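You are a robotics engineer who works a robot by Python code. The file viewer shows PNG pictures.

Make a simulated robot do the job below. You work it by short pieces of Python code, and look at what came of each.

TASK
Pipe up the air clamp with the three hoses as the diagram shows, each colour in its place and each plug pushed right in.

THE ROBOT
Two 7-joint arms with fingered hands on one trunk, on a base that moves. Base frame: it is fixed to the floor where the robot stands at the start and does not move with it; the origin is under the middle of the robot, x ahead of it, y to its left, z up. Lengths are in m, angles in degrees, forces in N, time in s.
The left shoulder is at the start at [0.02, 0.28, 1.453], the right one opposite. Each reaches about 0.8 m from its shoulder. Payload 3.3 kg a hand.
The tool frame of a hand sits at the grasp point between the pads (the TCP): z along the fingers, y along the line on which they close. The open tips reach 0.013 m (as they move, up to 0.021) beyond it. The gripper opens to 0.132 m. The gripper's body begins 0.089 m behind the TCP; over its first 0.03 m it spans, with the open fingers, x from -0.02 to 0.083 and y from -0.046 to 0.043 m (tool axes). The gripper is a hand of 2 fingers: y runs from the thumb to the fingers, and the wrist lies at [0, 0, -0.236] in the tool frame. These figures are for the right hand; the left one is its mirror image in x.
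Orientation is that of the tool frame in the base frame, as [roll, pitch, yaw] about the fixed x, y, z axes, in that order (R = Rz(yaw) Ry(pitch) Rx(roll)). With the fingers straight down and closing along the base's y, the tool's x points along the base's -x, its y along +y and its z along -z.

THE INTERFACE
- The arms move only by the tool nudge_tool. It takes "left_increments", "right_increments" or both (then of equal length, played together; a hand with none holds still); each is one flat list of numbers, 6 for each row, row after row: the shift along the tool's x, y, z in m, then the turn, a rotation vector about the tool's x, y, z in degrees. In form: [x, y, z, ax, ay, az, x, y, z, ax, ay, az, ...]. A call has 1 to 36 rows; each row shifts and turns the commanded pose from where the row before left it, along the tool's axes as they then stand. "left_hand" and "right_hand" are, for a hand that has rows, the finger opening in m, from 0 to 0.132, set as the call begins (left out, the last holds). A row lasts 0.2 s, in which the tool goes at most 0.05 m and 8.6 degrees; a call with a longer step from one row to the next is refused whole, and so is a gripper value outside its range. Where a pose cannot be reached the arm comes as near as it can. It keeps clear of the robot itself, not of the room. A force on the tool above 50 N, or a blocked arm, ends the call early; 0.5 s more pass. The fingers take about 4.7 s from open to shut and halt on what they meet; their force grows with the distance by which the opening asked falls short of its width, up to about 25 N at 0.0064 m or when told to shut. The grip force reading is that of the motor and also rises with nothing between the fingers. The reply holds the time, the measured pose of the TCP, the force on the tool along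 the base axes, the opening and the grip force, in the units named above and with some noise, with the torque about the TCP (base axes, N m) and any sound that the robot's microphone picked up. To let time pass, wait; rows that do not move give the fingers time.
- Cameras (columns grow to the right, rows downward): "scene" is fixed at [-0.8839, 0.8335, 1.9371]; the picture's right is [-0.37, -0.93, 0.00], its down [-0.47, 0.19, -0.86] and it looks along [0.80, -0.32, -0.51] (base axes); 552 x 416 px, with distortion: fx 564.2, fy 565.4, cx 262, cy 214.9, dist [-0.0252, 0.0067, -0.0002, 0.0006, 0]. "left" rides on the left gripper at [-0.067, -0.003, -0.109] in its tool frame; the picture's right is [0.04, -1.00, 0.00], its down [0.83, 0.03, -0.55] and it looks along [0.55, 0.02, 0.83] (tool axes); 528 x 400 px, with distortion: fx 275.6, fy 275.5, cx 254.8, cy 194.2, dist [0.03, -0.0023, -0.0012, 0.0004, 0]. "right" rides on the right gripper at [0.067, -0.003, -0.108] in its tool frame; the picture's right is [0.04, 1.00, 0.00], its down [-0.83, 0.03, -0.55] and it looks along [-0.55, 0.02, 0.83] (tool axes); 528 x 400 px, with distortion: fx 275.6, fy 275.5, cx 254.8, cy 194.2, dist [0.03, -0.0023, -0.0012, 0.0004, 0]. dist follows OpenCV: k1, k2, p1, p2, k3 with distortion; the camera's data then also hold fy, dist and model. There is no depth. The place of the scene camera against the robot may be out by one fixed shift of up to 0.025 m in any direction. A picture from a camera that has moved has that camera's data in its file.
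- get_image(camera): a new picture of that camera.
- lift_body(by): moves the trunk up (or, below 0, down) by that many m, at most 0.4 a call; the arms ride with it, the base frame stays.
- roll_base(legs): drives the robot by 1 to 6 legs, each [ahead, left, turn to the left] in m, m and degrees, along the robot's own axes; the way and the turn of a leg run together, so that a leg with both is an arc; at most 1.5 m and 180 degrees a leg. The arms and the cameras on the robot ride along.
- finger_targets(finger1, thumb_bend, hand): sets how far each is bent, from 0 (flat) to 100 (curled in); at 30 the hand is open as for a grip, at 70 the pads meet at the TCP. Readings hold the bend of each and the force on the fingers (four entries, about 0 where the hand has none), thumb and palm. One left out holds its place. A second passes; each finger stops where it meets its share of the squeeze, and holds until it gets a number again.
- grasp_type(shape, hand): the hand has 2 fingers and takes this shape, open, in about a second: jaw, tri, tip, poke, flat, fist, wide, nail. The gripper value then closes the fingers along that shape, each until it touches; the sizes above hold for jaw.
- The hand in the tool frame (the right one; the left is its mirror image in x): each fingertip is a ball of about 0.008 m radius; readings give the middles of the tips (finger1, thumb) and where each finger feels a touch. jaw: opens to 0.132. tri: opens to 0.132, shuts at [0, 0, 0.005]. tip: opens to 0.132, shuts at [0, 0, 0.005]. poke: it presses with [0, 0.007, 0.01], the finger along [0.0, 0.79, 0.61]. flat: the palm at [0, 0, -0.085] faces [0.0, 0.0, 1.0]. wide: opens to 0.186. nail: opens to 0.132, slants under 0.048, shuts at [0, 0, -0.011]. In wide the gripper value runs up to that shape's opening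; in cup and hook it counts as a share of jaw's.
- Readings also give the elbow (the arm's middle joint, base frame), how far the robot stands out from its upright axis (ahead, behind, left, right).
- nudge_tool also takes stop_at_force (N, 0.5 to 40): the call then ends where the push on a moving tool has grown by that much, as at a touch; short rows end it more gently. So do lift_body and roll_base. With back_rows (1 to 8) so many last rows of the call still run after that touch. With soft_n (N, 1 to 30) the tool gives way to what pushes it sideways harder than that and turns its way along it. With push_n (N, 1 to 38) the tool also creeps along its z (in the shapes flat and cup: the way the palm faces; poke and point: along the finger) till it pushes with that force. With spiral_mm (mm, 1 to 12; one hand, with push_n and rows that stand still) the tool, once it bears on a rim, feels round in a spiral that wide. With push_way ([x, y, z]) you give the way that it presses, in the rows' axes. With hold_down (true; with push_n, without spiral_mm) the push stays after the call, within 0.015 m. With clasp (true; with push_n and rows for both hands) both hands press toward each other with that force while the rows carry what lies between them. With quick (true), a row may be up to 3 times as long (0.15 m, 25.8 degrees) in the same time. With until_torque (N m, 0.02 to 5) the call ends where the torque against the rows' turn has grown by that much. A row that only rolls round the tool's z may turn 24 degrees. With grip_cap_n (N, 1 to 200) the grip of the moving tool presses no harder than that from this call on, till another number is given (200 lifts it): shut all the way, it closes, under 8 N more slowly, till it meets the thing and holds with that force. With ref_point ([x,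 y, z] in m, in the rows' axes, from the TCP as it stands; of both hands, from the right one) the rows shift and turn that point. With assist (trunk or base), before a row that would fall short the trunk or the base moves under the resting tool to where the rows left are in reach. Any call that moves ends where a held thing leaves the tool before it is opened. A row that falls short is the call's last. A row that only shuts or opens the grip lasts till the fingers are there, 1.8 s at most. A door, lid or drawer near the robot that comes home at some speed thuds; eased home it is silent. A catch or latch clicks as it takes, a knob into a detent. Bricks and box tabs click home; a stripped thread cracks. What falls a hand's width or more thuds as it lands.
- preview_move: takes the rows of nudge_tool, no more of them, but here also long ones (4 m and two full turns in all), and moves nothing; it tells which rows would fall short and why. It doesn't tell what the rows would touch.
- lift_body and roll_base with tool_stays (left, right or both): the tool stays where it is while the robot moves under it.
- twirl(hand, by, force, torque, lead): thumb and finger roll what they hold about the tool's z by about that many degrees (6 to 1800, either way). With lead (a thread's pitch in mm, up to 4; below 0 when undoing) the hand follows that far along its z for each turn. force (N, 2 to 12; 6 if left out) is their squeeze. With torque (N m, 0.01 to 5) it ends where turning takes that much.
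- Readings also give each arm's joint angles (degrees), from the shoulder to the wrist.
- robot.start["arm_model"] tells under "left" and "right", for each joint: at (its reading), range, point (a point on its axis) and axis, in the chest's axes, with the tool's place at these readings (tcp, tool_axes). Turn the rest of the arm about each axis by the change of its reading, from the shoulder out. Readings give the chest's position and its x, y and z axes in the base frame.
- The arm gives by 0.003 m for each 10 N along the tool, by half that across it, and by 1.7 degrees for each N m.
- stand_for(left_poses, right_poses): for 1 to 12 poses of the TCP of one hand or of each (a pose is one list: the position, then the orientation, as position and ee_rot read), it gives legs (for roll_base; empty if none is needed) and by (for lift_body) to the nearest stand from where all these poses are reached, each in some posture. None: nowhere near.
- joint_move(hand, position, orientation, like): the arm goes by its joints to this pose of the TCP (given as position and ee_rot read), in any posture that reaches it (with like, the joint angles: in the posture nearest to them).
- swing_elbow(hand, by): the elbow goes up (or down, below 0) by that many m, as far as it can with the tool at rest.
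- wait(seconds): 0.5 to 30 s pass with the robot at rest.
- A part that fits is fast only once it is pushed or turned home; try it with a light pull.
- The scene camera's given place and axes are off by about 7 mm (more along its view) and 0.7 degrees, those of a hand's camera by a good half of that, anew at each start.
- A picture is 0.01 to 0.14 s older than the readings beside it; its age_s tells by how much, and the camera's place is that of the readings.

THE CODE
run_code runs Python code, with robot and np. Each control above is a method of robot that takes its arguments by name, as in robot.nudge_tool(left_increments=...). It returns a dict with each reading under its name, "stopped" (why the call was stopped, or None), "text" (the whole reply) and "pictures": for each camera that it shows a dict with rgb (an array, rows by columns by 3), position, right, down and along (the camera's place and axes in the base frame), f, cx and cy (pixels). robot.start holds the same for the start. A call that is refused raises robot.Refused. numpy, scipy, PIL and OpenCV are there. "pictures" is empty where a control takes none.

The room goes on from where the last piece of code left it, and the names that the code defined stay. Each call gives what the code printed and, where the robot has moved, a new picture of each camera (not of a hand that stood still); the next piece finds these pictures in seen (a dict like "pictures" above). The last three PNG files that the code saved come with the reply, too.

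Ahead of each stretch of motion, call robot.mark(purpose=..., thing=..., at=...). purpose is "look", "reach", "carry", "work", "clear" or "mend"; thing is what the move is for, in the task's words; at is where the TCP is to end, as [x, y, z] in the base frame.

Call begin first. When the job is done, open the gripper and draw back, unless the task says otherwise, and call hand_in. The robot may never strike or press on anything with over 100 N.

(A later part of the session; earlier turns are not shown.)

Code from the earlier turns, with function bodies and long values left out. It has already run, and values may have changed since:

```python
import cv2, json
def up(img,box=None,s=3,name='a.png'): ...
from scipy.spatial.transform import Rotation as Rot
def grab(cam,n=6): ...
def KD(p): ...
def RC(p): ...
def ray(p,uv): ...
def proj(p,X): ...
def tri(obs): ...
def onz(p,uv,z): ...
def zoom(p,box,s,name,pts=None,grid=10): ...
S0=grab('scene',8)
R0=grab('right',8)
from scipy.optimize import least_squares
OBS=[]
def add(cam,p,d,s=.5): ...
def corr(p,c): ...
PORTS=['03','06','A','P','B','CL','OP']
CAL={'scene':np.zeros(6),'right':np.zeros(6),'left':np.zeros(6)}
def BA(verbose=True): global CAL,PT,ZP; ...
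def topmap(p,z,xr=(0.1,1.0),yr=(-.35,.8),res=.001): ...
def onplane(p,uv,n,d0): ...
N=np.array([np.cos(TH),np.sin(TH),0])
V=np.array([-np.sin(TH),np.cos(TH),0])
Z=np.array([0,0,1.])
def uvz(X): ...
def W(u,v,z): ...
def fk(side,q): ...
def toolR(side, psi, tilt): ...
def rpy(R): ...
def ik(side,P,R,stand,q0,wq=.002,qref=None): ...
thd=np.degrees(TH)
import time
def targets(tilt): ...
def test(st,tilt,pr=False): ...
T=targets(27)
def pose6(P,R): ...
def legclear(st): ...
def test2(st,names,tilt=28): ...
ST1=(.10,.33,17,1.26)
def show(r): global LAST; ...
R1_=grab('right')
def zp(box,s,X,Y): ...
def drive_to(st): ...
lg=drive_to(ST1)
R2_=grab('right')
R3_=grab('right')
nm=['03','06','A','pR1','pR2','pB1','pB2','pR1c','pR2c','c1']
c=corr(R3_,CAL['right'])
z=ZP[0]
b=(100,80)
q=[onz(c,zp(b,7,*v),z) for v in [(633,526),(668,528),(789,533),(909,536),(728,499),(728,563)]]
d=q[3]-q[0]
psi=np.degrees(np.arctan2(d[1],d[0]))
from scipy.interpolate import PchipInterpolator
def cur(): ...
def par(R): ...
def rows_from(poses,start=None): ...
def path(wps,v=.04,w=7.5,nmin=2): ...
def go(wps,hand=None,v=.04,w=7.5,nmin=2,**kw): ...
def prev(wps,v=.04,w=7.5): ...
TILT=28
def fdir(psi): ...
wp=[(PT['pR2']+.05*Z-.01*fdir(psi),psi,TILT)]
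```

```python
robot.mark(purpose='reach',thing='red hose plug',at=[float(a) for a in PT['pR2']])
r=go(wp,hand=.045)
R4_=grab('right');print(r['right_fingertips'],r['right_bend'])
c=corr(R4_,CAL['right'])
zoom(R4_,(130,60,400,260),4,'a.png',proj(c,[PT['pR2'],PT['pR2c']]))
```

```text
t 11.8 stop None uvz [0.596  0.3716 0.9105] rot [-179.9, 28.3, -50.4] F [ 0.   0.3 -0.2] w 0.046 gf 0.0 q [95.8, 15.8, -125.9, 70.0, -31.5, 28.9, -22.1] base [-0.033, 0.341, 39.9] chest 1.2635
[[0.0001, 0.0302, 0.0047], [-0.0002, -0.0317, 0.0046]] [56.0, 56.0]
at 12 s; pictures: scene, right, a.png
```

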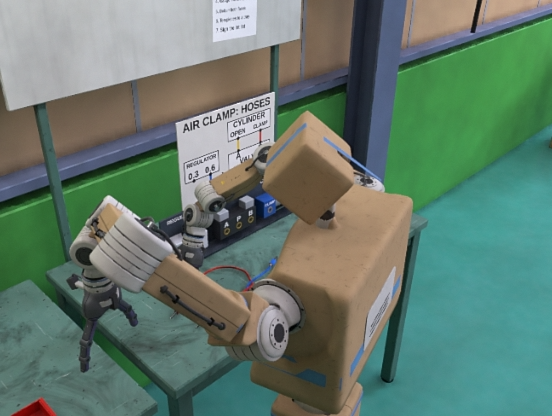

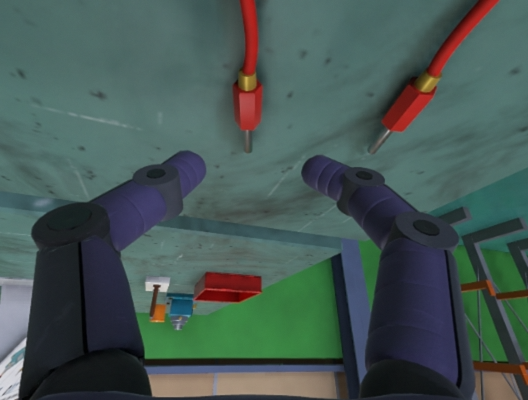

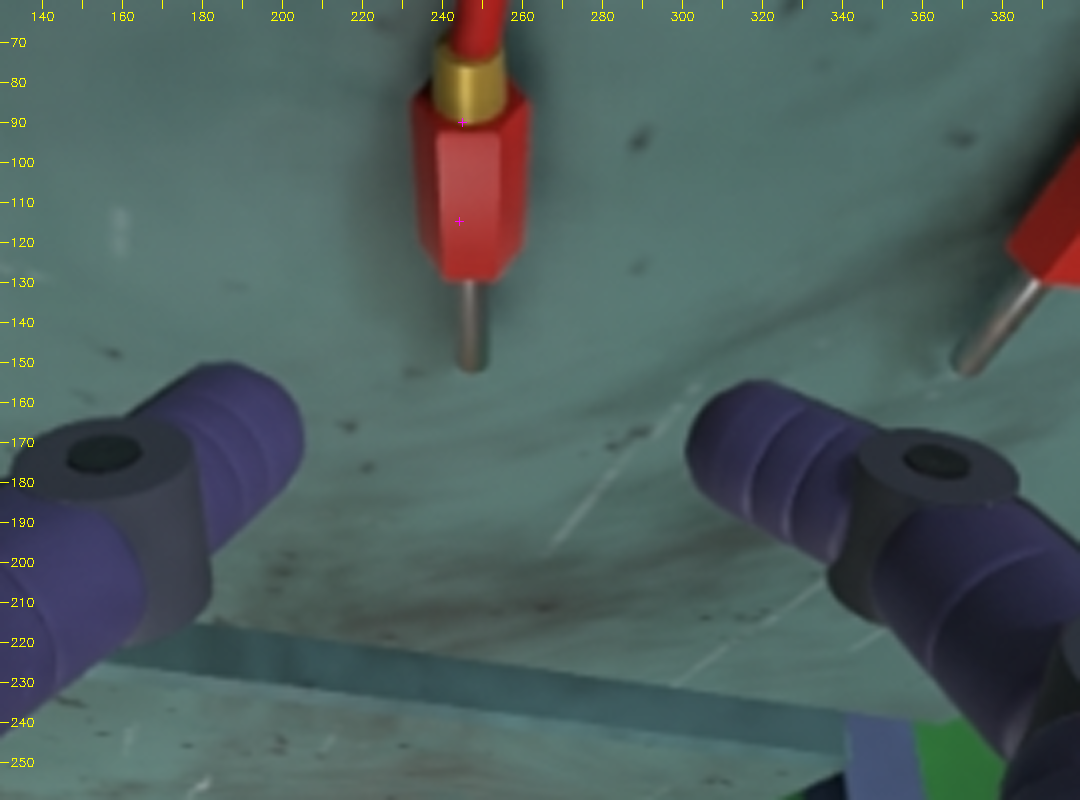

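```python
def rawmap(p,z,xr,yr,res):
    xs=np.arange(xr[0],xr[1],res);ys=np.arange(yr[0],yr[1],res);X,Y=np.meshgrid(xs,ys,indexing='ij')
    Pw=np.c_[X.ravel(),Y.ravel(),np.full(X.size,z)];Xc=(Pw-p['position'])@RC(p)
    ok=((Xc[:,2]>.02)&(np.hypot(Xc[:,0],Xc[:,1])<1.3*Xc[:,2])).reshape(X.shape)
    uv=fproj(p,Pw).reshape(*X.shape,2).astype(np.float32)
    im=p['rgb'].astype(np.float32);g=im[...,1];tab=((g>im[...,0]*1.1)&(g>im[...,2]*.93)&(g<im[...,2]*1.2)&(g<im[...,0]*1.7)).astype(np.uint8)
    tab=cv2.erode(cv2.morphologyEx(tab,cv2.MORPH_CLOSE,np.ones((3,3))),np.ones((5,5)))
    return cv2.remap(g,uv[...,0],uv[...,1],cv2.INTER_CUBIC),(cv2.remap(tab,uv[...,0],uv[...,1],cv2.INTER_NEAREST)>0)&ok,xs,ys
def dproj(Xc,p):
    x=Xc[...,0]/Xc[...,2];y=Xc[...,1]/Xc[...,2];k1,k2,p1,p2,_=p['dist'];r2=x*x+y*y;k=1+k1*r2+k2*r2*r2
    return np.stack([p['f']*(x*k+2*p1*x*y+p2*(r2+2*x*x))+p['cx'],p['fy']*(y*k+p1*(r2+2*y*y)+2*p2*x*y)+p['cy']],-1)
def fproj(p,X): return dproj((np.asarray(X)-p['position'])@RC(p),p)
def match(pa,pb,z,xr,yr,res,h=10,sr=8,thr=.8):
    ca,cb=corr(pa,CAL['right']),corr(pb,CAL['right'])
    A,ma,xs,ys=rawmap(ca,z,xr,yr,res);B,mb,_,_=rawmap(cb,z,xr,yr,res)
    f=lambda I:cv2.GaussianBlur(I,(0,0),1.5)-cv2.GaussianBlur(I,(0,0),6)
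    A,B=f(A),f(B);X,Y=np.meshgrid(xs,ys,indexing='ij');U=X*N[0]+Y*N[1];Vv=X*V[0]+Y*V[1]
    m=cv2.erode((ma&mb&(U>.365)&(abs(Vv)<.55)&(U<1)).astype(np.uint8),np.ones((2*h+7,2*h+7)));e=h+sr+1;m[:e]=0;m[-e:]=0;m[:,:e]=0;m[:,-e:]=0
    pts=cv2.goodFeaturesToTrack(A,60,.05,12,mask=m,blockSize=7);out=[]
    if pts is None: return out
    for (j,i), in pts.astype(int):
        c=cv2.matchTemplate(B[i-h-sr:i+h+sr+1,j-h-sr:j+h+sr+1],A[i-h:i+h+1,j-h:j+h+1],cv2.TM_CCOEFF_NORMED)
        a,b=np.unravel_index(c.argmax(),c.shape)
        if c.max()<thr or min(a,b)<1 or max(a,b)>2*sr-1: continue
        da=.5*(c[a-1,b]-c[a+1,b])/(c[a-1,b]-2*c[a,b]+c[a+1,b]);db=.5*(c[a,b-1]-c[a,b+1])/(c[a,b-1]-2*c[a,b]+c[a,b+1])
        out.append((fproj(ca,[xs[i],ys[j],z]),fproj(cb,[xs[i]+(a+da-sr)*res,ys[j]+(b+db-sr)*res,z])))
    return out
ZT=.852;MT=[]
for pa,pb,xr,yr,res in [(R3_,R4_,(.2,.55),(.45,.8),.0006),(R2_,R3_,(.1,.8),(.2,.9),.001),(R1_,R2_,(.1,.8),(.1,.9),.0012),(R0,R1_,(.2,.8),(-.1,.6),.0012),(R1_,R3_,(.1,.8),(.2,.9),.0012)]:
    m=match(pa,pb,ZT,xr,yr,res,sr=12);print(len(m));MT.append((pa,pb,np.array(m)))
zoom(R4_,(160,140,350,200),6,'a.png');zoom(R3_,(60,135,130,195),10,'b.png');zoom(R3_,(375,145,445,205),10,'c.png')
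P,R=cur();print(R.T@(R4_['position']-P),R.T@RC(R4_))
CT0=(R.T@(R4_['position']-P),R.T@RC(R4_))
```

```text
7
60
60
28
60
[ 0.0652 -0.0039 -0.1081] [[ 0.0412 -0.8344 -0.5497]
 [ 0.9992  0.0343  0.0227]
 [-0.0001 -0.5502  0.8351]]
at 12 s; pictures: a.png, b.png, c.png
```

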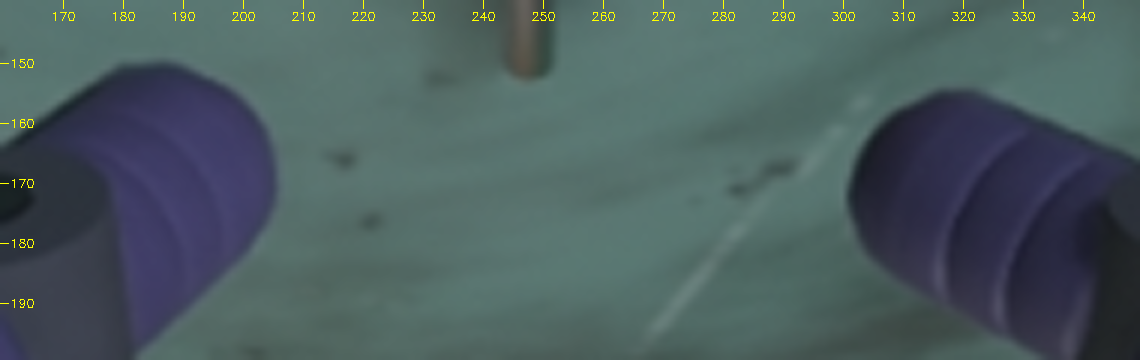

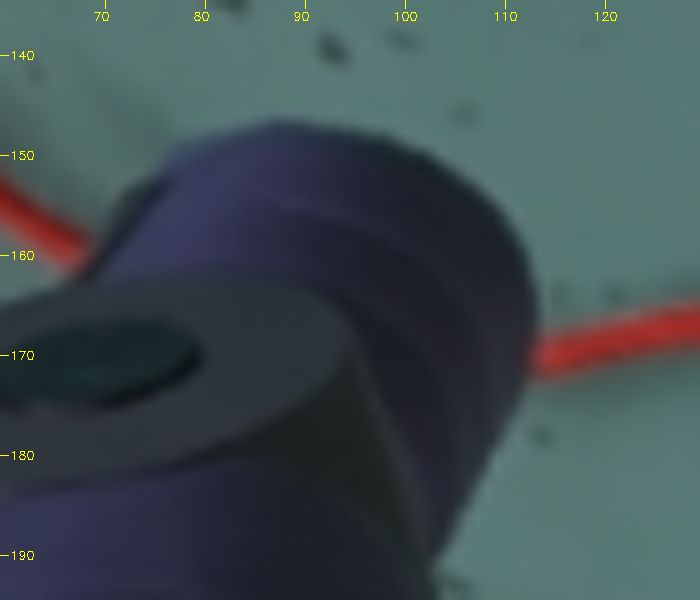

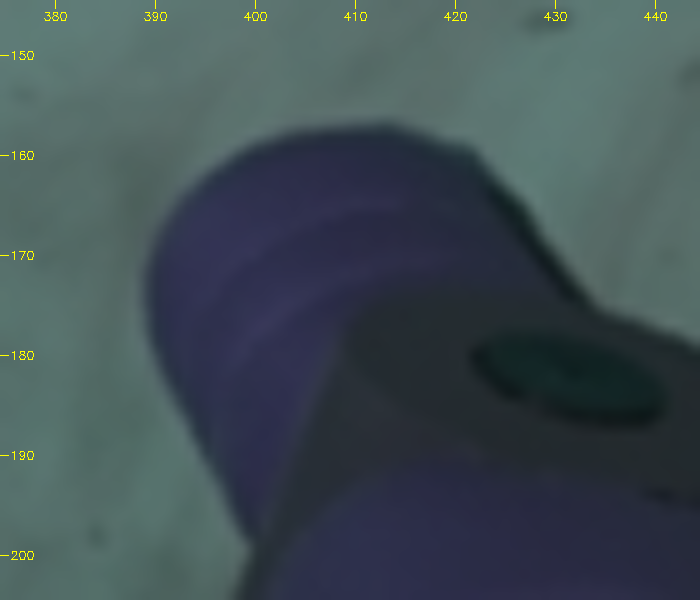

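```python
print(r['pictures'].keys(),[(seen['right'][k],R4_[k]) for k in ['position','along']])
for k in r['pictures']: print(k,r['pictures'][k]['position'],r['pictures'][k]['along'])
g=robot.get_image(camera='right');print({k:v for k,v in g.items() if k!='pictures'})
FT=[([-.0002,-.0317,.0046],(187.3,168.0)),([.0001,.0302,.0047],(318.9,172.3)),([.0005,-.0742,.0045],(92.3,165.0)),([.0001,.0743,.0051],(409.6,175.2))]
CT=(np.array([.067,-.003,-.108]),CT0[1])
def tcam(c=None):
    p=dict(R4_);p['position']=CT[0];p['right'],p['down'],p['along']=CT[1].T
    return corr(p,CAL['right'] if c is None else c)
for a,b in FT: print(fproj(tcam(np.zeros(6)),a),fproj(tcam(),a),b)
```

```text
dict_keys([]) [(array([0.4746, 0.4942, 0.9748]), array([0.4746, 0.4942, 0.9748])), (array([-0.5773,  0.6644, -0.4747]), array([-0.5773,  0.6644, -0.4747]))]
{'stopped': None, 'text': 'taken', 'taken': ''}
[188.1718 179.6414] [177.9499 174.8464] (187.3, 168.0)
[318.5886 183.6022] [310.7278 177.9892] (318.9, 172.3)
[ 95.341  174.9874] [ 82.8237 170.657 ] (92.3, 165.0)
[410.6781 186.2472] [404.0339 180.0166] (409.6, 175.2)
at 12 s; pictures: none, as the robot has not moved
```

```python
def plugpts(x,dim):
    # x: centre(3), psi, pitch(up +), roll ; dim: corner radius, body length, stem length
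    rc,L,Ls=dim;R=Rot.from_euler('ZYX',[x[3],-x[4],x[5]]).as_matrix();D={}
    for k in range(6):
        a=np.radians(60*k)   # 0 left side, 1 top left, 2 top right, 3 right side
        D['r%d'%k]=[-L/2,rc*np.cos(a),rc*np.sin(a)];D['f%d'%k]=[L/2,rc*np.cos(a),rc*np.sin(a)]
    D['tip']=[L/2+Ls-.001,0,0];D['c']=[0,0,0];D['rear']=[-L/2,0,0];D['front']=[L/2,0,0];D['end']=[L/2+Ls,0,0]
    return {k:x[:3]+R@np.array(v) for k,v in D.items()}
b=(130,60)
PO=[('R2',R4_,{k:zp(b,4,*v) for k,v in {'r2':(438,131),'r1':(500,131),'f2':(444,279),'f1':(496,280),'r3':(412,101),'r0':(532,105),'f3':(421,243),'f0':(523,247),'tip':(471,363)}.items()})]
b=(100,80)
PO.append(('R2',R3_,{k:zp(b,7,*v) for k,v in {'rear':(669,529),'front':(787,533),'end':(909,536)}.items()}))
b=(0,10)
PO.append(('R2',R2_,{k:zp(b,5,*v) for k,v in {'rear':(1052,543),'front':(1114,545),'end':(1179,547)}.items()}))
DIM=np.array([.0085,.028,.028]);PL={'R2':np.r_[PT['pR2'],np.radians(psi),0,0]};NUI={};GP=np.array([ZT,ZP[1],ZP[2],ZP[3]])
def BA2(sp=.0005,sr=.08):
    global PT,CAL,DIM,GP,ZT
    names=sorted({o[2] for o in OBS});pics={id(o[1]):(o[0],o[1]) for o in OBS}
    for a,b,m in MT: pics[id(a)]=('right',a);pics[id(b)]=('right',b)
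    for _,p,_ in PO: pics[id(p)]=('right',p)
    ids=list(pics);pls=sorted({o[0] for o in PO});cams=['scene','right','left']
    blocks=[CAL[c] for c in cams]+[PT[n] for n in names]+[NUI.get(i,np.zeros(6)) for i in ids]+[PL[n] for n in pls]+[DIM,GP]
    cut=np.cumsum([len(b) for b in blocks])[:-1]
    nrm=[np.c_[cv2.undistortPoints(m[:,0][:,None].copy(),*KD(a))[:,0],np.ones(len(m))] for a,b,m in MT]
    def un(x):
        it=iter(np.split(x,cut));return {c:next(it) for c in cams},{n:next(it) for n in names},{i:next(it) for i in ids},{n:next(it) for n in pls},next(it),next(it)
    def f(x):
        C,P,Nu,Pl,dim,g=un(x);r=[];cp={i:corr(p,C[c]+Nu[i]) for i,(c,p) in pics.items()};Rm={i:RC(p) for i,p in cp.items()}
        pj=lambda p,X:dproj((X-cp[id(p)]['position'])@Rm[id(p)],p)
        for cam,p,n,uv,s in OBS: r.append((pj(p,P[n])-uv)/s)
        for (a,b,m),nn in zip(MT,nrm):
            d=nn@Rm[id(a)].T;o=cp[id(a)]['position'];X=o+d*((g[0]-o[2])/d[:,2])[:,None];r.append(((pj(b,X)-m[:,1])/.6).ravel())
        for n,p,d in PO:
            Q=plugpts(Pl[n],dim);r.append(((pj(p,np.array([Q[k] for k in d]))-np.array(list(d.values())))/.6).ravel())
        for n in pls: r.append([(Pl[n][2]-g[0]-.866*dim[0])/.0003,Pl[n][4]/.01,Pl[n][5]/.03])
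        r+=[C['scene'][:3]/.012,C['scene'][3:]/np.radians(.5)]
        for c in cams[1:]: r+=[C[c][:3]/.0025,C[c][3:]/np.radians(.3)]
        for i in ids: r+=[Nu[i][:3]/sp,Nu[i][3:]/np.radians(sr)]
        for n in names:
            if n[0]=='p': r.append([(P[n][2]-g[0]-.866*dim[0])/.0007])
            if n in PORTS: r.append([(P[n][2]-g[1])/.0003,(P[n][0]*np.cos(g[2])+P[n][1]*np.sin(g[2])-g[3])/.0005])
        return np.concatenate(r)
    s=least_squares(f,np.concatenate(blocks),x_scale=.001,loss='soft_l1',f_scale=2,max_nfev=15)
    CAL,P,Nu,Pl,DIM,GP=un(s.x);PT.update(P);NUI.update(Nu);PL.update(Pl);ZT=GP[0]
    sd=un(np.sqrt(np.diag(np.linalg.inv(s.jac.T@s.jac))))
    print('cost',round(s.cost,1),len(s.fun),'g',GP,np.degrees(GP[2]),sd[5],'dim',DIM)
    print('cal',CAL['right'][:3],np.degrees(CAL['right'][3:]),'sd',sd[0]['right'][:3],np.degrees(sd[0]['right'][3:]))
    return s
t0=time.time();s=BA2();print(time.time()-t0,PL['R2'],np.degrees(PL['R2'][3]))
m=match(R3_,R4_,ZT,(.2,.55),(.45,.8),.0006,thr=.7);print(len(m));MT[0]=(R3_,R4_,np.array(m));s=BA2();print(PL['R2'],np.degrees(PL['R2'][3]))
for v in NUI.values(): print(v[:3]*1000,np.degrees(v[3:]))
for a,b in FT: print(fproj(tcam(),a),b)
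```

```text
cost 148.1 649 g [0.8491 0.9098 0.3944 0.7531] 22.599646346484157 [0.0028 0.0029 0.0035 0.0015] dim [0.0077 0.0266 0.0298]
cal [0.0016 0.0042 0.0038] [ 0.3137 -0.0247  0.6563] sd [0.0009 0.0021 0.0021] [0.1049 0.0864 0.1117]
3.1929895877838135 [ 0.3998  0.5847  0.8557  2.2662 -0.001   0.0081] 129.8415480342641
34
cost 46.4 703 g [0.8485 0.91   0.3967 0.7549] 22.728431447056668 [0.0023 0.0024 0.0032 0.0013] dim [0.0079 0.0272 0.03  ]
cal [0.0008 0.0022 0.0019] [-0.0324  0.0445  0.5414] sd [0.0007 0.0017 0.0018] [0.0707 0.081  0.0891]
[0.4003 0.5857 0.8554 2.2701 0.006  0.0087] 130.0695651671834
[-0.0069  0.0157 -0.018 ] [0.0088 0.008  0.0066]
[0.019  0.0324 0.1463] [-0.0256 -0.0349  0.0082]
[0.0096 0.0304 0.0129] [-0.0091  0.0032 -0.0023]
[-0.0021 -0.2117  0.3104] [ 0.0996  0.02   -0.0108]
[-0.3549 -0.1544  0.3279] [-0.0195 -0.0211  0.0306]
[ 0.3922  0.2669 -0.7212] [-0.0095  0.0008  0.0051]
[-0.0161  0.1505 -0.0959] [-0.0334  0.0386 -0.0039]
[185.0242 175.269 ] (187.3, 168.0)
[317.4824 178.1005] (318.9, 172.3)
[ 90.5351 171.3228] (92.3, 165.0)
[410.9153 179.9168] (409.6, 175.2)
at 12 s; pictures: none, as the robot has not moved
```

```python
TH=GP[2];thd=np.degrees(TH);N=np.array([np.cos(TH),np.sin(TH),0]);V=np.array([-np.sin(TH),np.cos(TH),0])
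def grasp_tcp(pl):
    psi=np.degrees(pl[3]);return pl[:3]-.005*toolR('right',psi,TILT)[:,2]+.001*Z,psi
G,psi=grasp_tcp(PL['R2']);print(G)
robot.mark(purpose='reach',thing='red hose plug',at=[float(a) for a in G])
r=go([(G+.008*Z,psi,TILT)],hand=.032,v=.015)
r=go([(G-.004*Z,psi,TILT)],v=.002,stop_at_force=2)
print(r['right_position'],r['right_fingertips'],r['right_finger forces'])
R5_=grab('right');Q=plugpts(PL['R2'],DIM);zoom(R5_,(170,90,340,240),6,'a.png',fproj(corr(R5_,CAL['right']),np.array(list(Q.values()))))
```

```text
[0.4019 0.5839 0.8608]
t 13.2 stop None uvz [0.5968 0.3856 0.8662] rot [179.7, 27.6, -49.8] F [ 1.   0.2 -0.3] w 0.0322 gf 0.2 q [89.2, 10.5, -127.8, 59.4, -29.3, 31.3, -24.8] base [-0.033, 0.341, 39.9] chest 1.2635
t 14.8 stop stopped in row 5 (right hand): the force on the tool changed by as much as was asked; the commanded pose now lies on the row's line, as far along as the tool got uvz [0.5972 0.3862 0.8654] rot [179.8, 27.6, -49.7] F [-0.   0.2 -0.6] w 0.0327 gf 0.0 q [89.0, 10.5, -127.8, 59.3, -29.2, 31.1, -25.0] base [-0.033, 0.341, 39.9] chest 1.2635
[0.4016, 0.5869, 0.8654] [[-0.0004, 0.0229, 0.0053], [0.0002, -0.025, 0.0049]] [0.0, 0.0, 0.0, 0.0, 0.1, 0.0]
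at 15 s; pictures: scene, right, a.png
```

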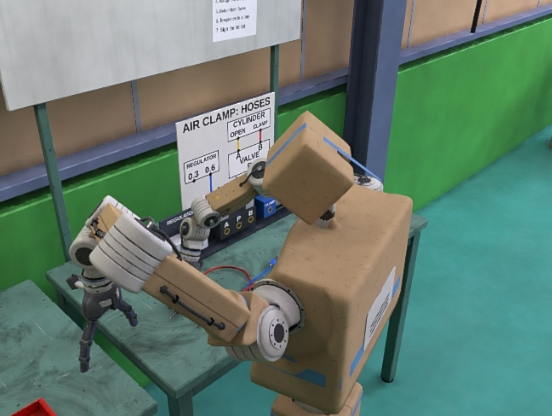

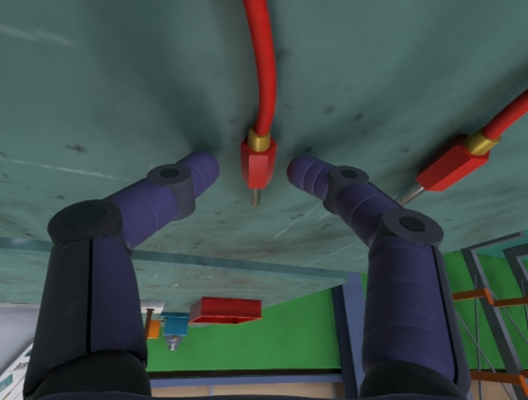

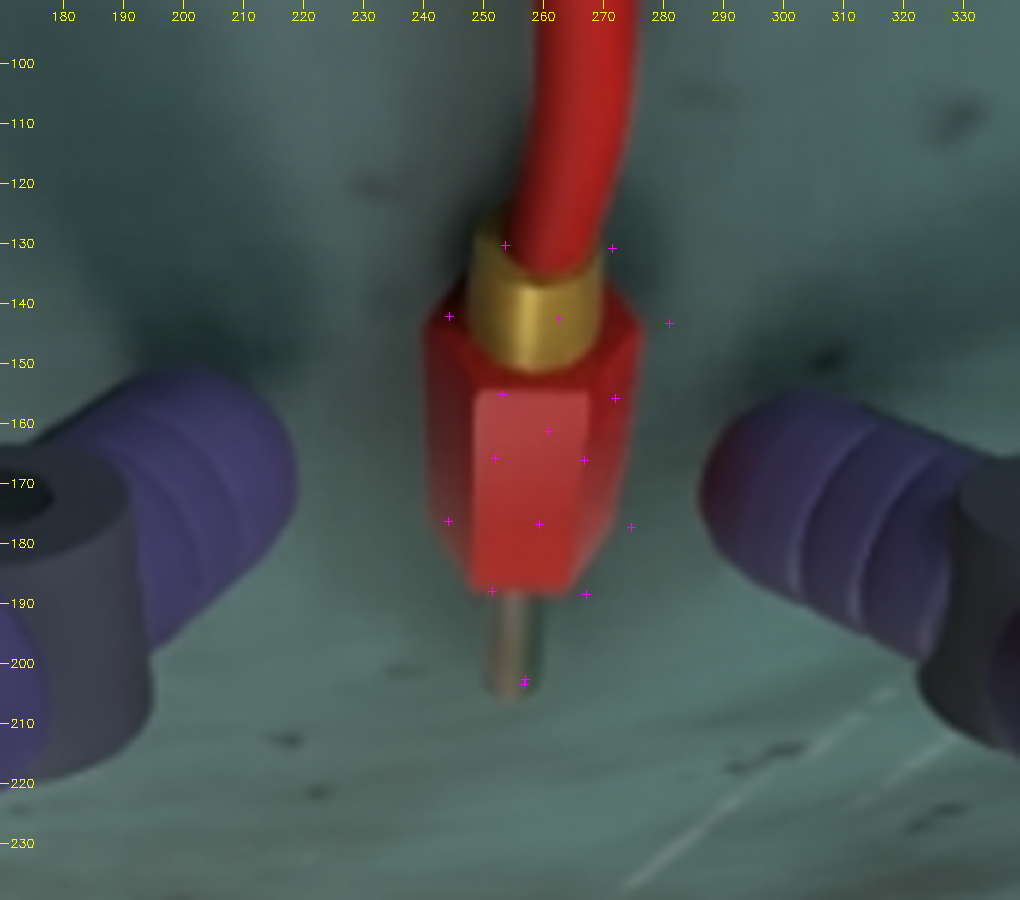

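```python
P,R=cur();print(R.T@(R5_['position']-P));print(LAST['text'])
b=(170,90)
o5={k:zp(b,6,*v) for k,v in {'r2':(475,389),'r1':(589,392),'f2':(471,591),'f1':(567,593),'r3':(421,324),'r0':(646,328),'f3':(428,522),'f0':(613,527),'tip':(511,679)}.items()}
def fitplug(cam,obs,x0,pri=(.2,.2,.2),dim=None):
    dim=DIM if dim is None else dim
    def f(x):
        Q=plugpts(x,dim);return np.r_[((fproj(cam,np.array([Q[k] for k in obs]))-np.array(list(obs.values())))/.5).ravel(),(x[3:]-x0[3:])/pri]
    s=least_squares(f,x0,x_scale=[.001]*3+[.01]*3);return s.x,np.sqrt(np.diag(np.linalg.inv(s.jac.T@s.jac))),s.cost
x,sd,c=fitplug(corr(R5_,CAL['right']),o5,PL['R2'],(.2,.01,.02));print(x,sd,c,R.T@(x[:3]-P),x[:3]-(P+R@[0,-.001,.005]))
```

```text
[ 0.0668 -0.0047 -0.1089]
time_s: 14.8
left_position: [0.0203, 0.809, 1.1358]
left_ee_rot: [-179.9, -0.1, -140.1]
left_ft_force: [0.0, -0.9, -0.9]
left_wrist_torque: [0.0, -0.01, 0.02]
left_gripper_width: 0.1319
left_gripper_force: 0.0
left_shape: jaw
left_bend: [30.0, 30.0]
left_finger forces: [0.1, 0.0, 0.1, 0.1, 0.1, 0.0]
left_fingertips: [[0.0003, 0.0728, 0.005], [-0.0006, -0.0753, 0.0053]]
left_joint angles: [-23.2, 146.3, 33.8, 115.6, -59.6, 41.4, -113.6]
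left_elbow: [-0.1919, 0.7615, 1.484]
right_position: [0.4016, 0.5869, 0.8654]
right_ee_rot: [179.8, 27.6, -49.7]
right_ft_force: [-0.1, 0.2, -0.6]
right_wrist_torque: [-0.01, -0.01, 0.0]
right_gripper_width: 0.0327
right_gripper_force: 0.0
right_shape: jaw
right_bend: [61.0, 60.0]
right_finger forces: [0.0, 0.0, 0.0, 0.0, 0.1, 0.0]
right_fingertips: [[-0.0004, 0.0229, 0.0053], [0.0002, -0.025, 0.0049]]
right_joint angles: [89.0, 10.5, -127.8, 59.3, -29.2, 31.1, -25.0]
right_elbow: [0.4085, 0.2985, 1.2371]
right joints allow a turn about the tool's z of: [260.0, -160.0]
trunk travel left (down, up): [-0.545, 0.216]
robot x, y, heading: [-0.033, 0.341, 39.9]
stands out: [0.556, 0.304, 0.503, 0.387]
chest position: [-0.0263, 0.3434, 1.2635]
chest axes: [[0.767, 0.6415, -0.0153], [-0.6416, 0.767, -0.0008], [0.0112, 0.0104, 0.9999]]
stopped in row 5 (right hand): the force on the tool changed by as much as was asked; the commanded pose now lies on the row's line, as far along as the tool got
[0.4012 0.5874 0.8549 2.2779 0.0095 0.0075] [0.0007 0.0008 0.0007 0.0046 0.0062 0.0111] 9.654846717646716 [ 0.0043 -0.      0.0096] [ 0.0003 -0.0019 -0.0061]
at 15 s; pictures: none, as the robot has not moved
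```

```python
P,R=cur()
r=robot.nudge_tool(right_increments=[0.]*6*3,push_n=3,push_way=[float(a) for a in R.T@-Z]);show(r)
print('\n'.join(l for l in r['text'].split('\n') if not l.startswith('left')))
R6_=grab('right');zoom(R6_,(170,90,340,240),6,'a.png');print(R6_['position']-R5_['position'])
```

```text
t 15.5 stop None uvz [0.5984 0.3865 0.8648] rot [-180.0, 27.7, -49.7] F [0.8 1.4 3.6] w 0.0336 gf 0.1 q [88.8, 10.4, -127.8, 58.9, -29.1, 31.2, -25.2] base [-0.033, 0.341, 39.9] chest 1.2635
time_s: 15.5
right_position: [0.4026, 0.5877, 0.8648]
right_ee_rot: [-180.0, 27.7, -49.7]
right_ft_force: [0.2, 1.6, 3.6]
right_mean force: [0.22, 0.09, 2.31]
right_wrist_torque: [0.06, -0.05, -0.02]
right_gripper_width: 0.0336
right_gripper_force: 0.1
right_shape: jaw
right_bend: [61.0, 60.0]
right_finger forces: [0.4, 0.0, 0.0, 0.0, 2.2, 0.1]
right_fingertips: [[0.0001, 0.0235, 0.0051], [0.0, -0.0237, 0.0047]]
right_touch: [[0.0053, 0.0231, 0.0144], [0.0051, -0.0271, 0.0142]]
right_joint angles: [88.8, 10.4, -127.8, 58.9, -29.1, 31.2, -25.2]
right_elbow: [0.4113, 0.3007, 1.2383]
right joints allow a turn about the tool's z of: [260.0, -160.0]
trunk travel left (down, up): [-0.545, 0.216]
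robot x, y, heading: [-0.033, 0.341, 39.9]
stands out: [0.557, 0.304, 0.503, 0.387]
chest position: [-0.0268, 0.343, 1.2635]
chest axes: [[0.767, 0.6415, -0.0147], [-0.6416, 0.767, -0.0008], [0.0108, 0.01, 0.9999]]
[ 0.0001  0.0005 -0.0005]
at 16 s; pictures: scene, a.png
```

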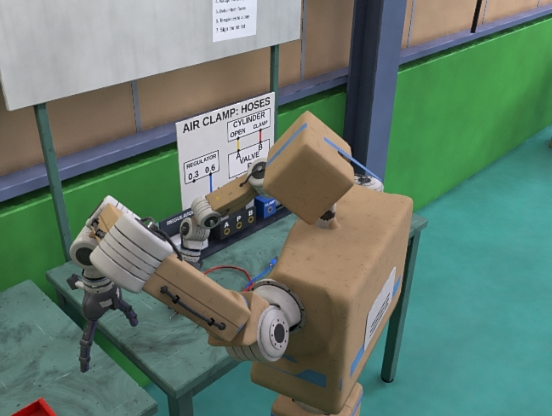

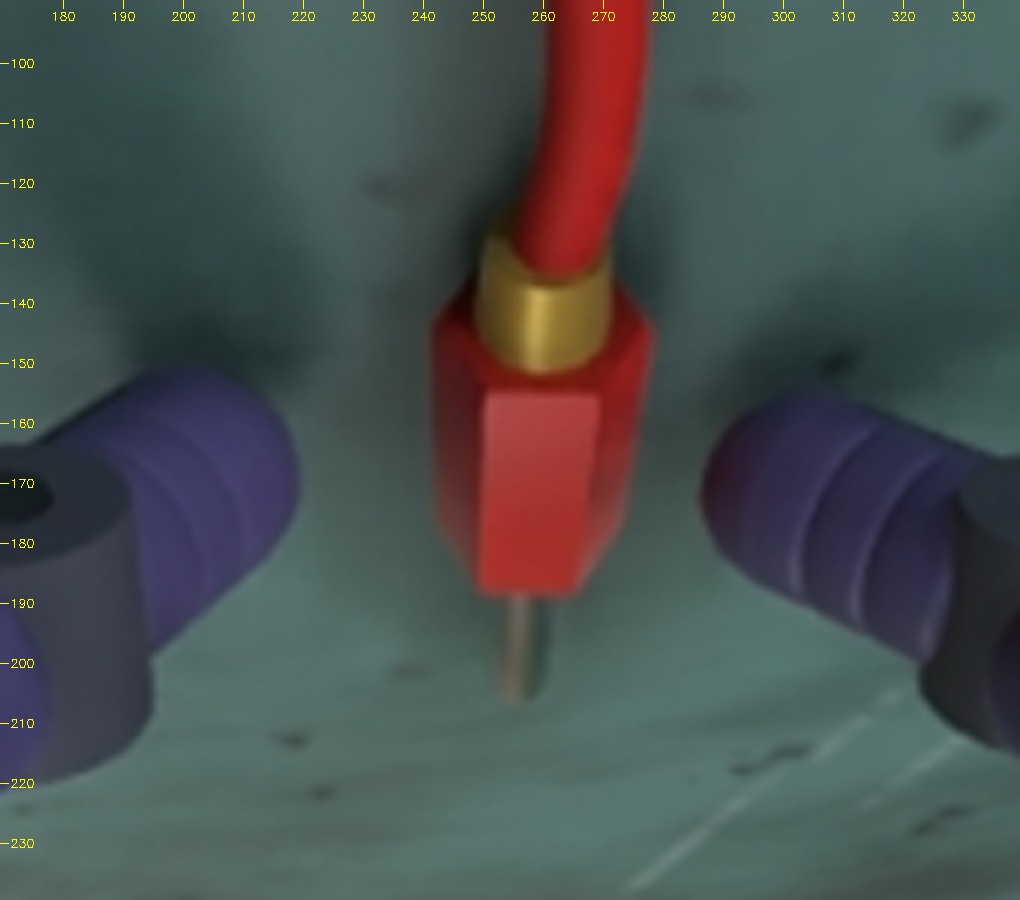

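```python
def rt(r): print('; '.join(l for l in r['text'].split('\n') if any(k in l for k in ['right_mean','right_finger','right_touch','right_wrist','sound','heard','click']) or ':' not in l or l.startswith('stopped')))
def step(ds,**kw):
    P,R=cur();rows=[]
    for d in ds: rows+=[float(a) for a in R.T@np.array(d,float)]+[0.,0.,0.]
    r=robot.nudge_tool(right_increments=rows,**kw);show(r);rt(r);return r
O3=np.zeros(3)
P,R=cur()
r=step([.003*R[:,1]-.003*fdir(psi)+.0004*Z]+[O3]*6,right_hand=0.)
R7_=grab('right');zoom(R7_,(170,90,340,240),6,'a.png')
```

```text
t 17.4 stop None uvz [0.597  0.3834 0.864 ] rot [180.0, 28.1, -49.7] F [0.6 1.  4. ] w 0.011 gf 5.4 q [88.9, 11.6, -127.5, 60.5, -28.8, 30.4, -25.4] base [-0.033, 0.341, 39.9] chest 1.2635
right_mean force: [0.57, 0.81, 3.97]; right_wrist_torque: [0.05, -0.01, -0.02]; right_finger forces: [4.6, 0.1, 0.1, 0.0, 7.0, 0.0]; right_fingertips: [[-0.0001, 0.0115, 0.0048], [0.0, -0.0146, 0.0034]]; right_touch: [[0.0009, 0.0067, 0.0066], [0.0017, -0.01, 0.008]]
at 17 s; pictures: scene, right, a.png
```

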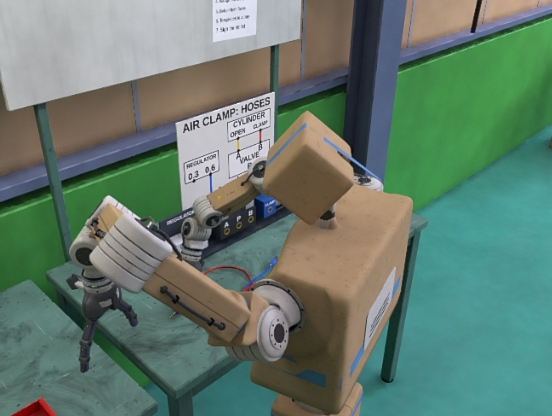

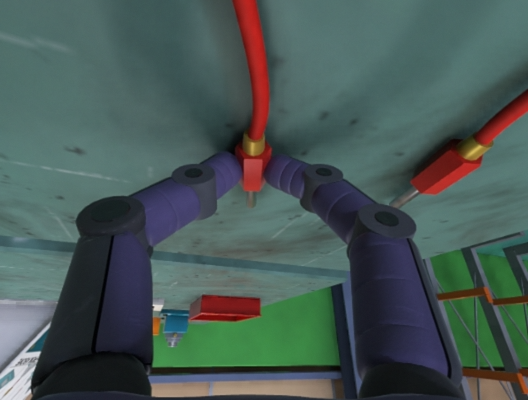

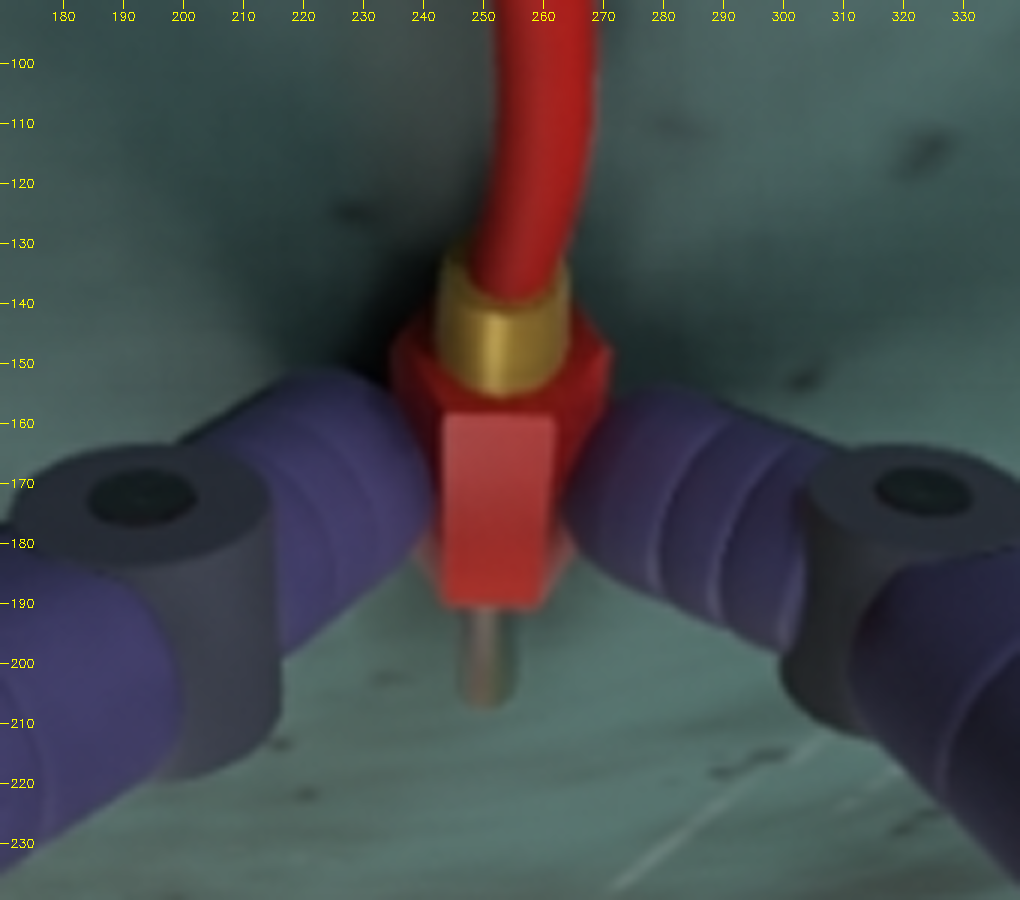

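```python
robot.mark(purpose='carry',thing='red hose plug',at=[float(a) for a in PT['B']-.055*N])
r=step([.004*Z,.008*Z,.012*Z,.016*Z,.012*Z],right_hand=0.)
R8_=grab('right');zoom(R8_,(170,90,340,240),6,'a.png')
```

```text
t 18.7 stop stopped in row 5 (right hand): the held thing left the tool; the commanded pose is now the measured one uvz [0.5946 0.384  0.9027] rot [180.0, 28.0, -49.7] F [ 0.1  0.1 -0.1] w 0.0 gf 22.3 q [94.2, 13.8, -125.6, 66.3, -32.1, 30.2, -23.5] base [-0.033, 0.341, 39.9] chest 1.2635
right_wrist_torque: [0.03, 0.0, -0.01]; right_finger forces: [0.0, 0.1, 0.0, 0.1, 0.0, 0.0]; right_fingertips: [[-0.0004, 0.0056, 0.0056], [0.0001, -0.0079, 0.0052]]; stopped in row 5 (right hand): the held thing left the tool; the commanded pose is now the measured one
at 19 s; pictures: scene, right, a.png
```

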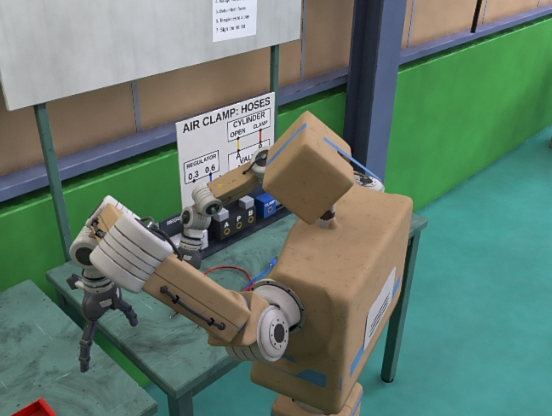

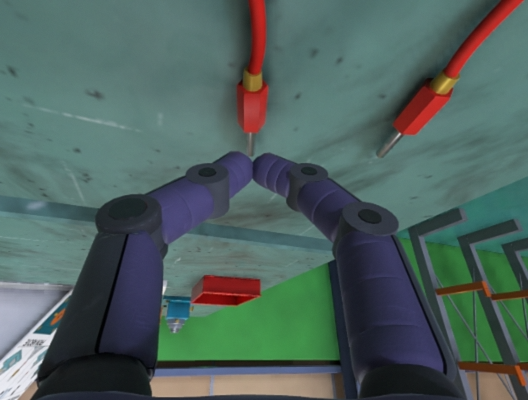

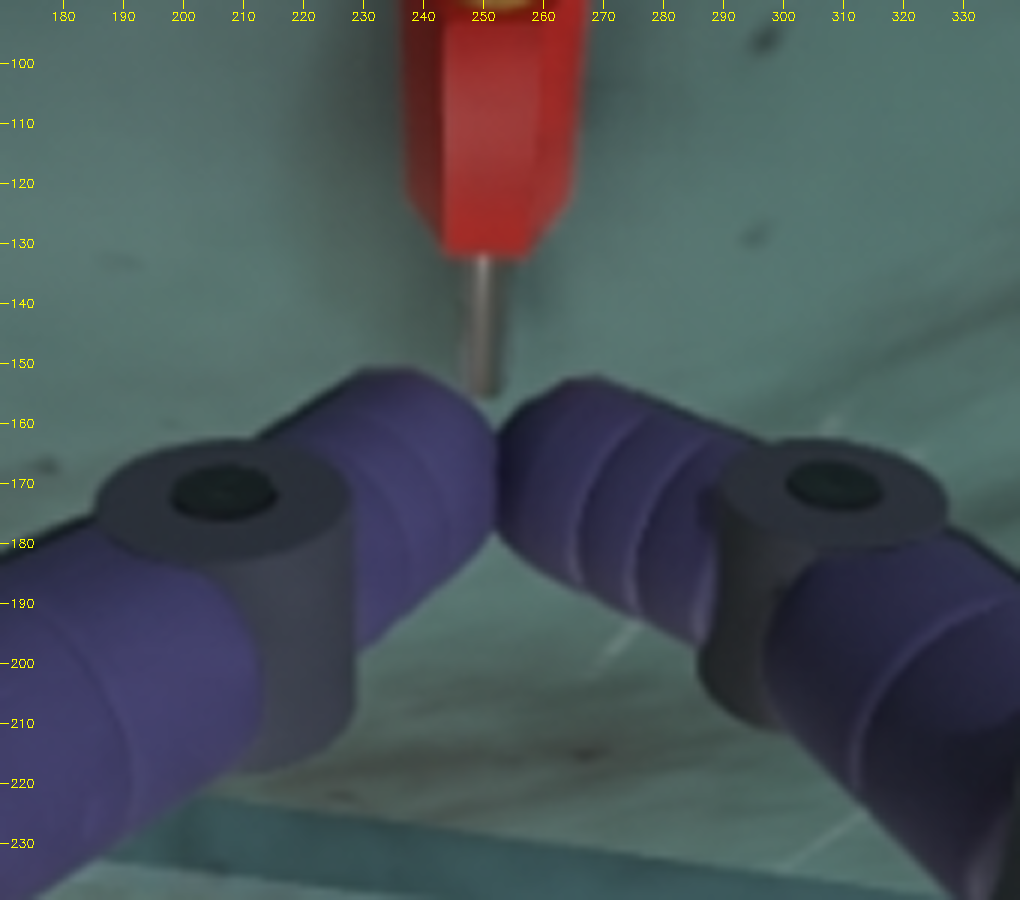

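```python
robot.mark(purpose='mend',thing='red hose plug',at=[float(a) for a in G])
r=robot.grasp_type(shape='nail',hand='right');show(r);rt(r)
r=step([O3,O3],right_hand=.028)
R9_=grab('right');zoom(R9_,(130,50,380,240),4,'a.png')
```

```text
t 19.6 stop None uvz [0.5947 0.3841 0.9027] rot [179.8, 27.9, -49.7] F [ 0.1  0.3 -0.3] w 0.132 gf 0.1 q [94.2, 13.8, -125.6, 66.3, -32.1, 30.3, -23.6] base [-0.033, 0.341, 39.9] chest 1.2635
right_wrist_torque: [-0.04, -0.02, -0.01]; right_finger forces: [0.0, 0.1, 0.0, 0.0, 0.0, 0.0]; right_fingertips: [[-0.0001, 0.0692, 0.0078], [-0.0002, -0.0718, 0.0062]]
t 22.0 stop None uvz [0.5947 0.3841 0.9027] rot [179.8, 27.9, -49.7] F [-0.1  0.5 -0.5] w 0.0301 gf 0.1 q [94.2, 13.8, -125.6, 66.3, -32.1, 30.2, -23.6] base [-0.033, 0.341, 39.9] chest 1.2635
right_mean force: [-0.08, -0.21, -0.03]; right_wrist_torque: [0.01, 0.01, 0.05]; right_finger forces: [0.1, 0.0, 0.1, 0.0, 0.1, 0.0]; right_fingertips: [[-0.0002, 0.0222, -0.0107], [0.0002, -0.0224, -0.0107]]
at 22 s; pictures: scene, right, a.png
```

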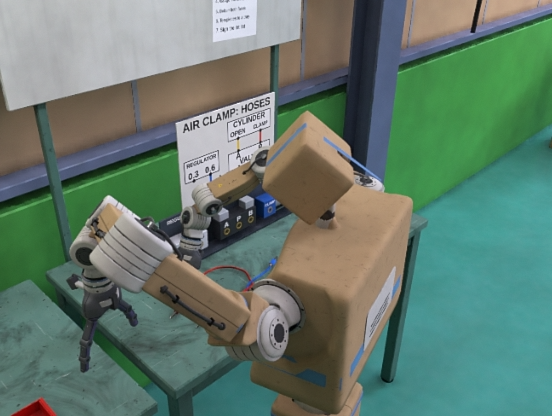

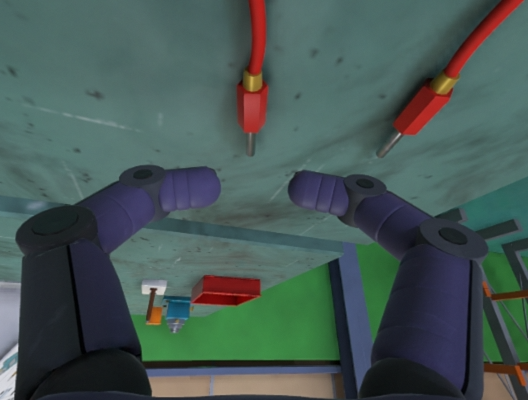

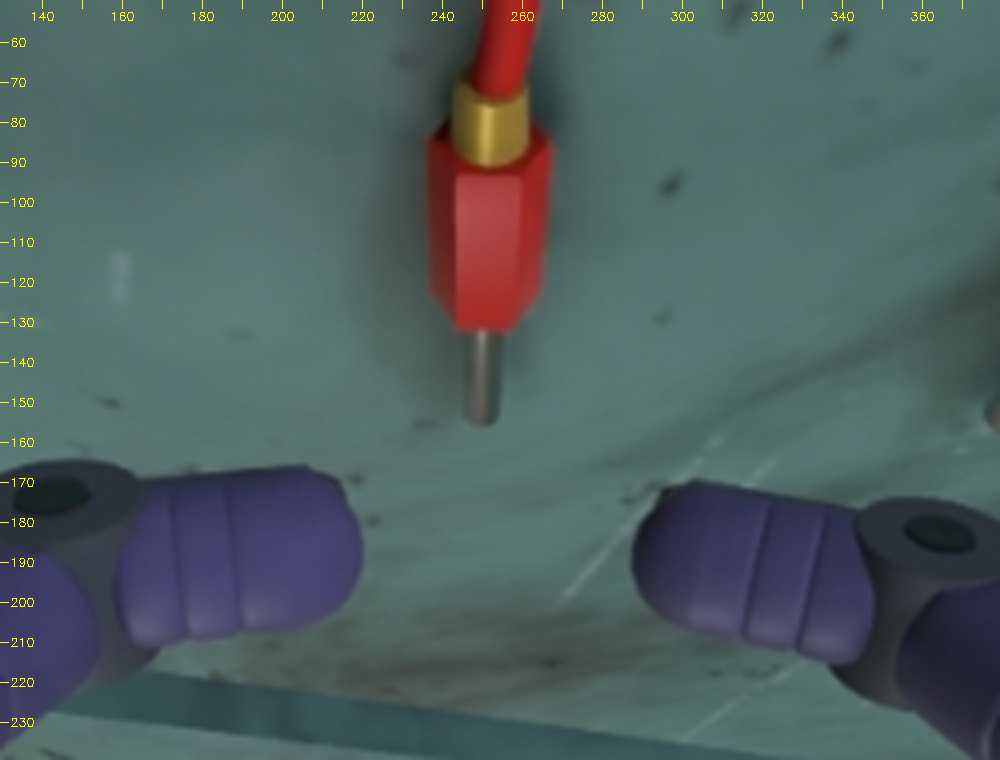

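```python
c2=corr(R2_,CAL['right']);c0=corr(R0,CAL['right']);Sc=corr(S0,CAL['scene']);UF=GP[3]
b=(0,10)
print('regulator top',uvz(onplane(c2,zp(b,5,695,862),N,UF)),'valve top',uvz(onplane(c2,zp(b,5,228,737),N,UF)))
print('grey A top front left',uvz(tri([(c2,zp(b,5,170,785)),(Sc,zp((150,170),7,487,318))])[0]))
print('grey B top front left',uvz(tri([(c0,zp((225,150),4,543,350)),(Sc,zp((150,170),7,670,232))])[0]))
print('cyl top',uvz(onplane(c0,zp((225,150),4,385,345),N,UF)))
print('back plate',uvz(tri([(Sc,(295.8,162)),(c0,(245.5,293))])[0]),'P dot',uvz(tri([(Sc,(249.5,169.5)),(c0,(346.3,286.3))])[0]))
def test3(st,names,tilt=6):
    b=W(st[0],st[1],0);stand=(b[0],b[1],thd+st[2],st[3]);out=[];T=targets(tilt)
    for n in names:
        P,R,psi=T[n];q,e,pts=ik('right',P-.01*Z,R,stand,np.array([90,20,-100,60,-60,10,50-(psi-thd-st[2])]));out.append('%s %s%s'%(n,'**%.3f'%e if e>.0005 else '',q[[1,3,4,6]].round().astype(int).tolist()))
    print(st,'leg %.3f'%legclear(np.array(st)),*out)
for st in [(.1,.33,17,1.263),(.19,.21,8,1.263),(.17,.21,12,1.263),(.19,.21,8,1.31),(.16,.2,17,1.3)]: test3(st,list(T))
```

```text
regulator top [0.7549 0.2635 0.9485] valve top [0.7549 0.0806 0.9499]
grey A top front left [0.7651 0.0748 0.9769]
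grey B top front left [ 0.7618 -0.0422  0.9807]
cyl top [ 0.7549 -0.1283  0.9511]
back plate [ 0.807  -0.3508  1.0203] P dot [ 0.8073 -0.1083  1.0694]
(0.1, 0.33, 17, 1.263) leg 0.052 R2 [-12, 33, -52, -32] B [32, 24, -47, 32] B1 [55, 93, -68, 124] 06 [8, 27, -52, 54] R1 [8, 78, -61, -14] CL **0.016[40, 13, -41, 25] B2 [72, 113, -69, 117] P [29, 28, -57, 29] Y1 [58, 24, -46, -125] A [25, 30, -61, 32] Y2 [67, 23, -44, -134] OP **0.046[49, 8, -25, 28]
(0.19, 0.21, 8, 1.263) leg 0.038 R2 **0.047[-23, 38, -59, -37] B [30, 63, -65, 44] B1 [25, 103, -68, 154] 06 [-16, 31, -51, 72] R1 **0.013[-23, 47, -75, -30] CL [40, 57, -66, 28] B2 [33, 125, -68, 158] P [21, 61, -65, 50] Y1 [71, 83, -67, -111] A [12, 54, -65, 54] Y2 [85, 87, -67, -124] OP [41, 33, -64, 8]
(0.17, 0.21, 12, 1.263) leg 0.032 R2 **0.039[-23, 39, -48, -21] B [34, 62, -65, 42] B1 [30, 103, -68, 153] 06 [-11, 31, -53, 70] R1 **0.004[-23, 41, -74, -29] CL [44, 56, -66, 27] B2 [39, 125, -68, 157] P [26, 60, -65, 49] Y1 [75, 82, -67, -112] A [16, 54, -65, 53] Y2 [88, 86, -66, -124] OP [44, 31, -62, 8]
(0.19, 0.21, 8, 1.31) leg 0.038 R2 **0.047[-23, 32, -44, -103] B [28, 55, -64, 38] B1 [25, 94, -68, 147] 06 **0.005[-18, 22, -49, 69] R1 **0.015[-23, 40, -66, -67] CL [38, 49, -63, 23] B2 [35, 117, -68, 150] P [20, 52, -64, 44] Y1 [67, 76, -61, -114] A [9, 44, -65, 47] Y2 [80, 80, -59, -125] OP [36, 27, -54, 13]
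(0.16, 0.2, 17, 1.3) leg 0.047 R2 **0.035[-23, 35, -36, -10] B [40, 63, -64, 42] B1 [34, 100, -68, 151] 06 [-6, 29, -54, 67] R1 **0.001[-23, 30, -70, -37] CL [51, 58, -64, 27] B2 [43, 121, -68, 154] P [32, 61, -64, 49] Y1 [79, 81, -61, -112] A [23, 55, -65, 53] Y2 [91, 86, -50, -119] OP [52, 34, -62, 6]
at 22 s; pictures: none, as the robot has not moved
```

```python
b=(130,50)
o9={k:zp(b,4,*v) for k,v in {'r2':(456,174),'r1':(521,175),'f2':(456,330),'f1':(512,331),'r3':(427,144),'r0':(554,147),'f3':(432,292),'f0':(540,295),'tip':(482,417)}.items()}
x,sd,c=fitplug(corr(R9_,CAL['right']),o9,PL['R2'],(.2,.01,.02));print(x,c)
TILT=6;BALL=np.array([0,0,-.0107])
def grasp_tcp(pl,back=.001):
    psi=np.degrees(pl[3]);C=pl[:3].copy();C[2]=.8582
    return C-toolR('right',psi,TILT)@BALL-back*fdir(psi),psi
G,psi=grasp_tcp(x);print(G,psi);PL['R2b']=x
robot.mark(purpose='mend',thing='red hose plug',at=[float(a) for a in G])
r=go([(G+.005*Z,psi,TILT)],v=.015,w=6)
def press_down(n=3,k=3,**kw):
    P,R=cur();r=robot.nudge_tool(right_increments=[0.]*6*k,push_n=n,push_way=[float(a) for a in R.T@-Z],**kw);show(r);rt(r);return r
print(r['right_position'])
r=press_down();print(r['right_position'])
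Ra=grab('right');zoom(Ra,(170,100,340,250),6,'a.png')
```

```text
[0.402  0.5879 0.8534 2.2749 0.0156 0.0071] 12.290932535235749
[0.4019 0.588  0.8476] 130.341960470458
t 24.5 stop None uvz [0.5971 0.3878 0.8531] rot [-179.8, 6.2, -49.5] F [ 0.1 -0.5  0.5] w 0.03 gf 0.0 q [87.5, -9.6, -130.2, 39.6, -53.4, 30.0, -29.7] base [-0.0331, 0.341, 39.9] chest 1.2628
[0.4009, 0.5884, 0.8531]
t 25.3 stop None uvz [0.5972 0.3866 0.8507] rot [-179.8, 6.1, -49.5] F [0.4 0.  0. ] w 0.03 gf 0.0 q [87.1, -9.7, -130.5, 39.1, -53.1, 30.2, -29.8] base [-0.033, 0.341, 39.9] chest 1.2628
right_mean force: [0.17, -0.01, 0.01]; right_wrist_torque: [0.0, 0.0, -0.04]; right_finger forces: [0.0, 0.1, 0.1, 0.0, 0.1, 0.0]; right_fingertips: [[-0.0002, 0.0222, -0.0107], [0.0002, -0.0224, -0.0107]]
[0.4015, 0.5873, 0.8507]
at 25 s; pictures: scene, right, a.png
```

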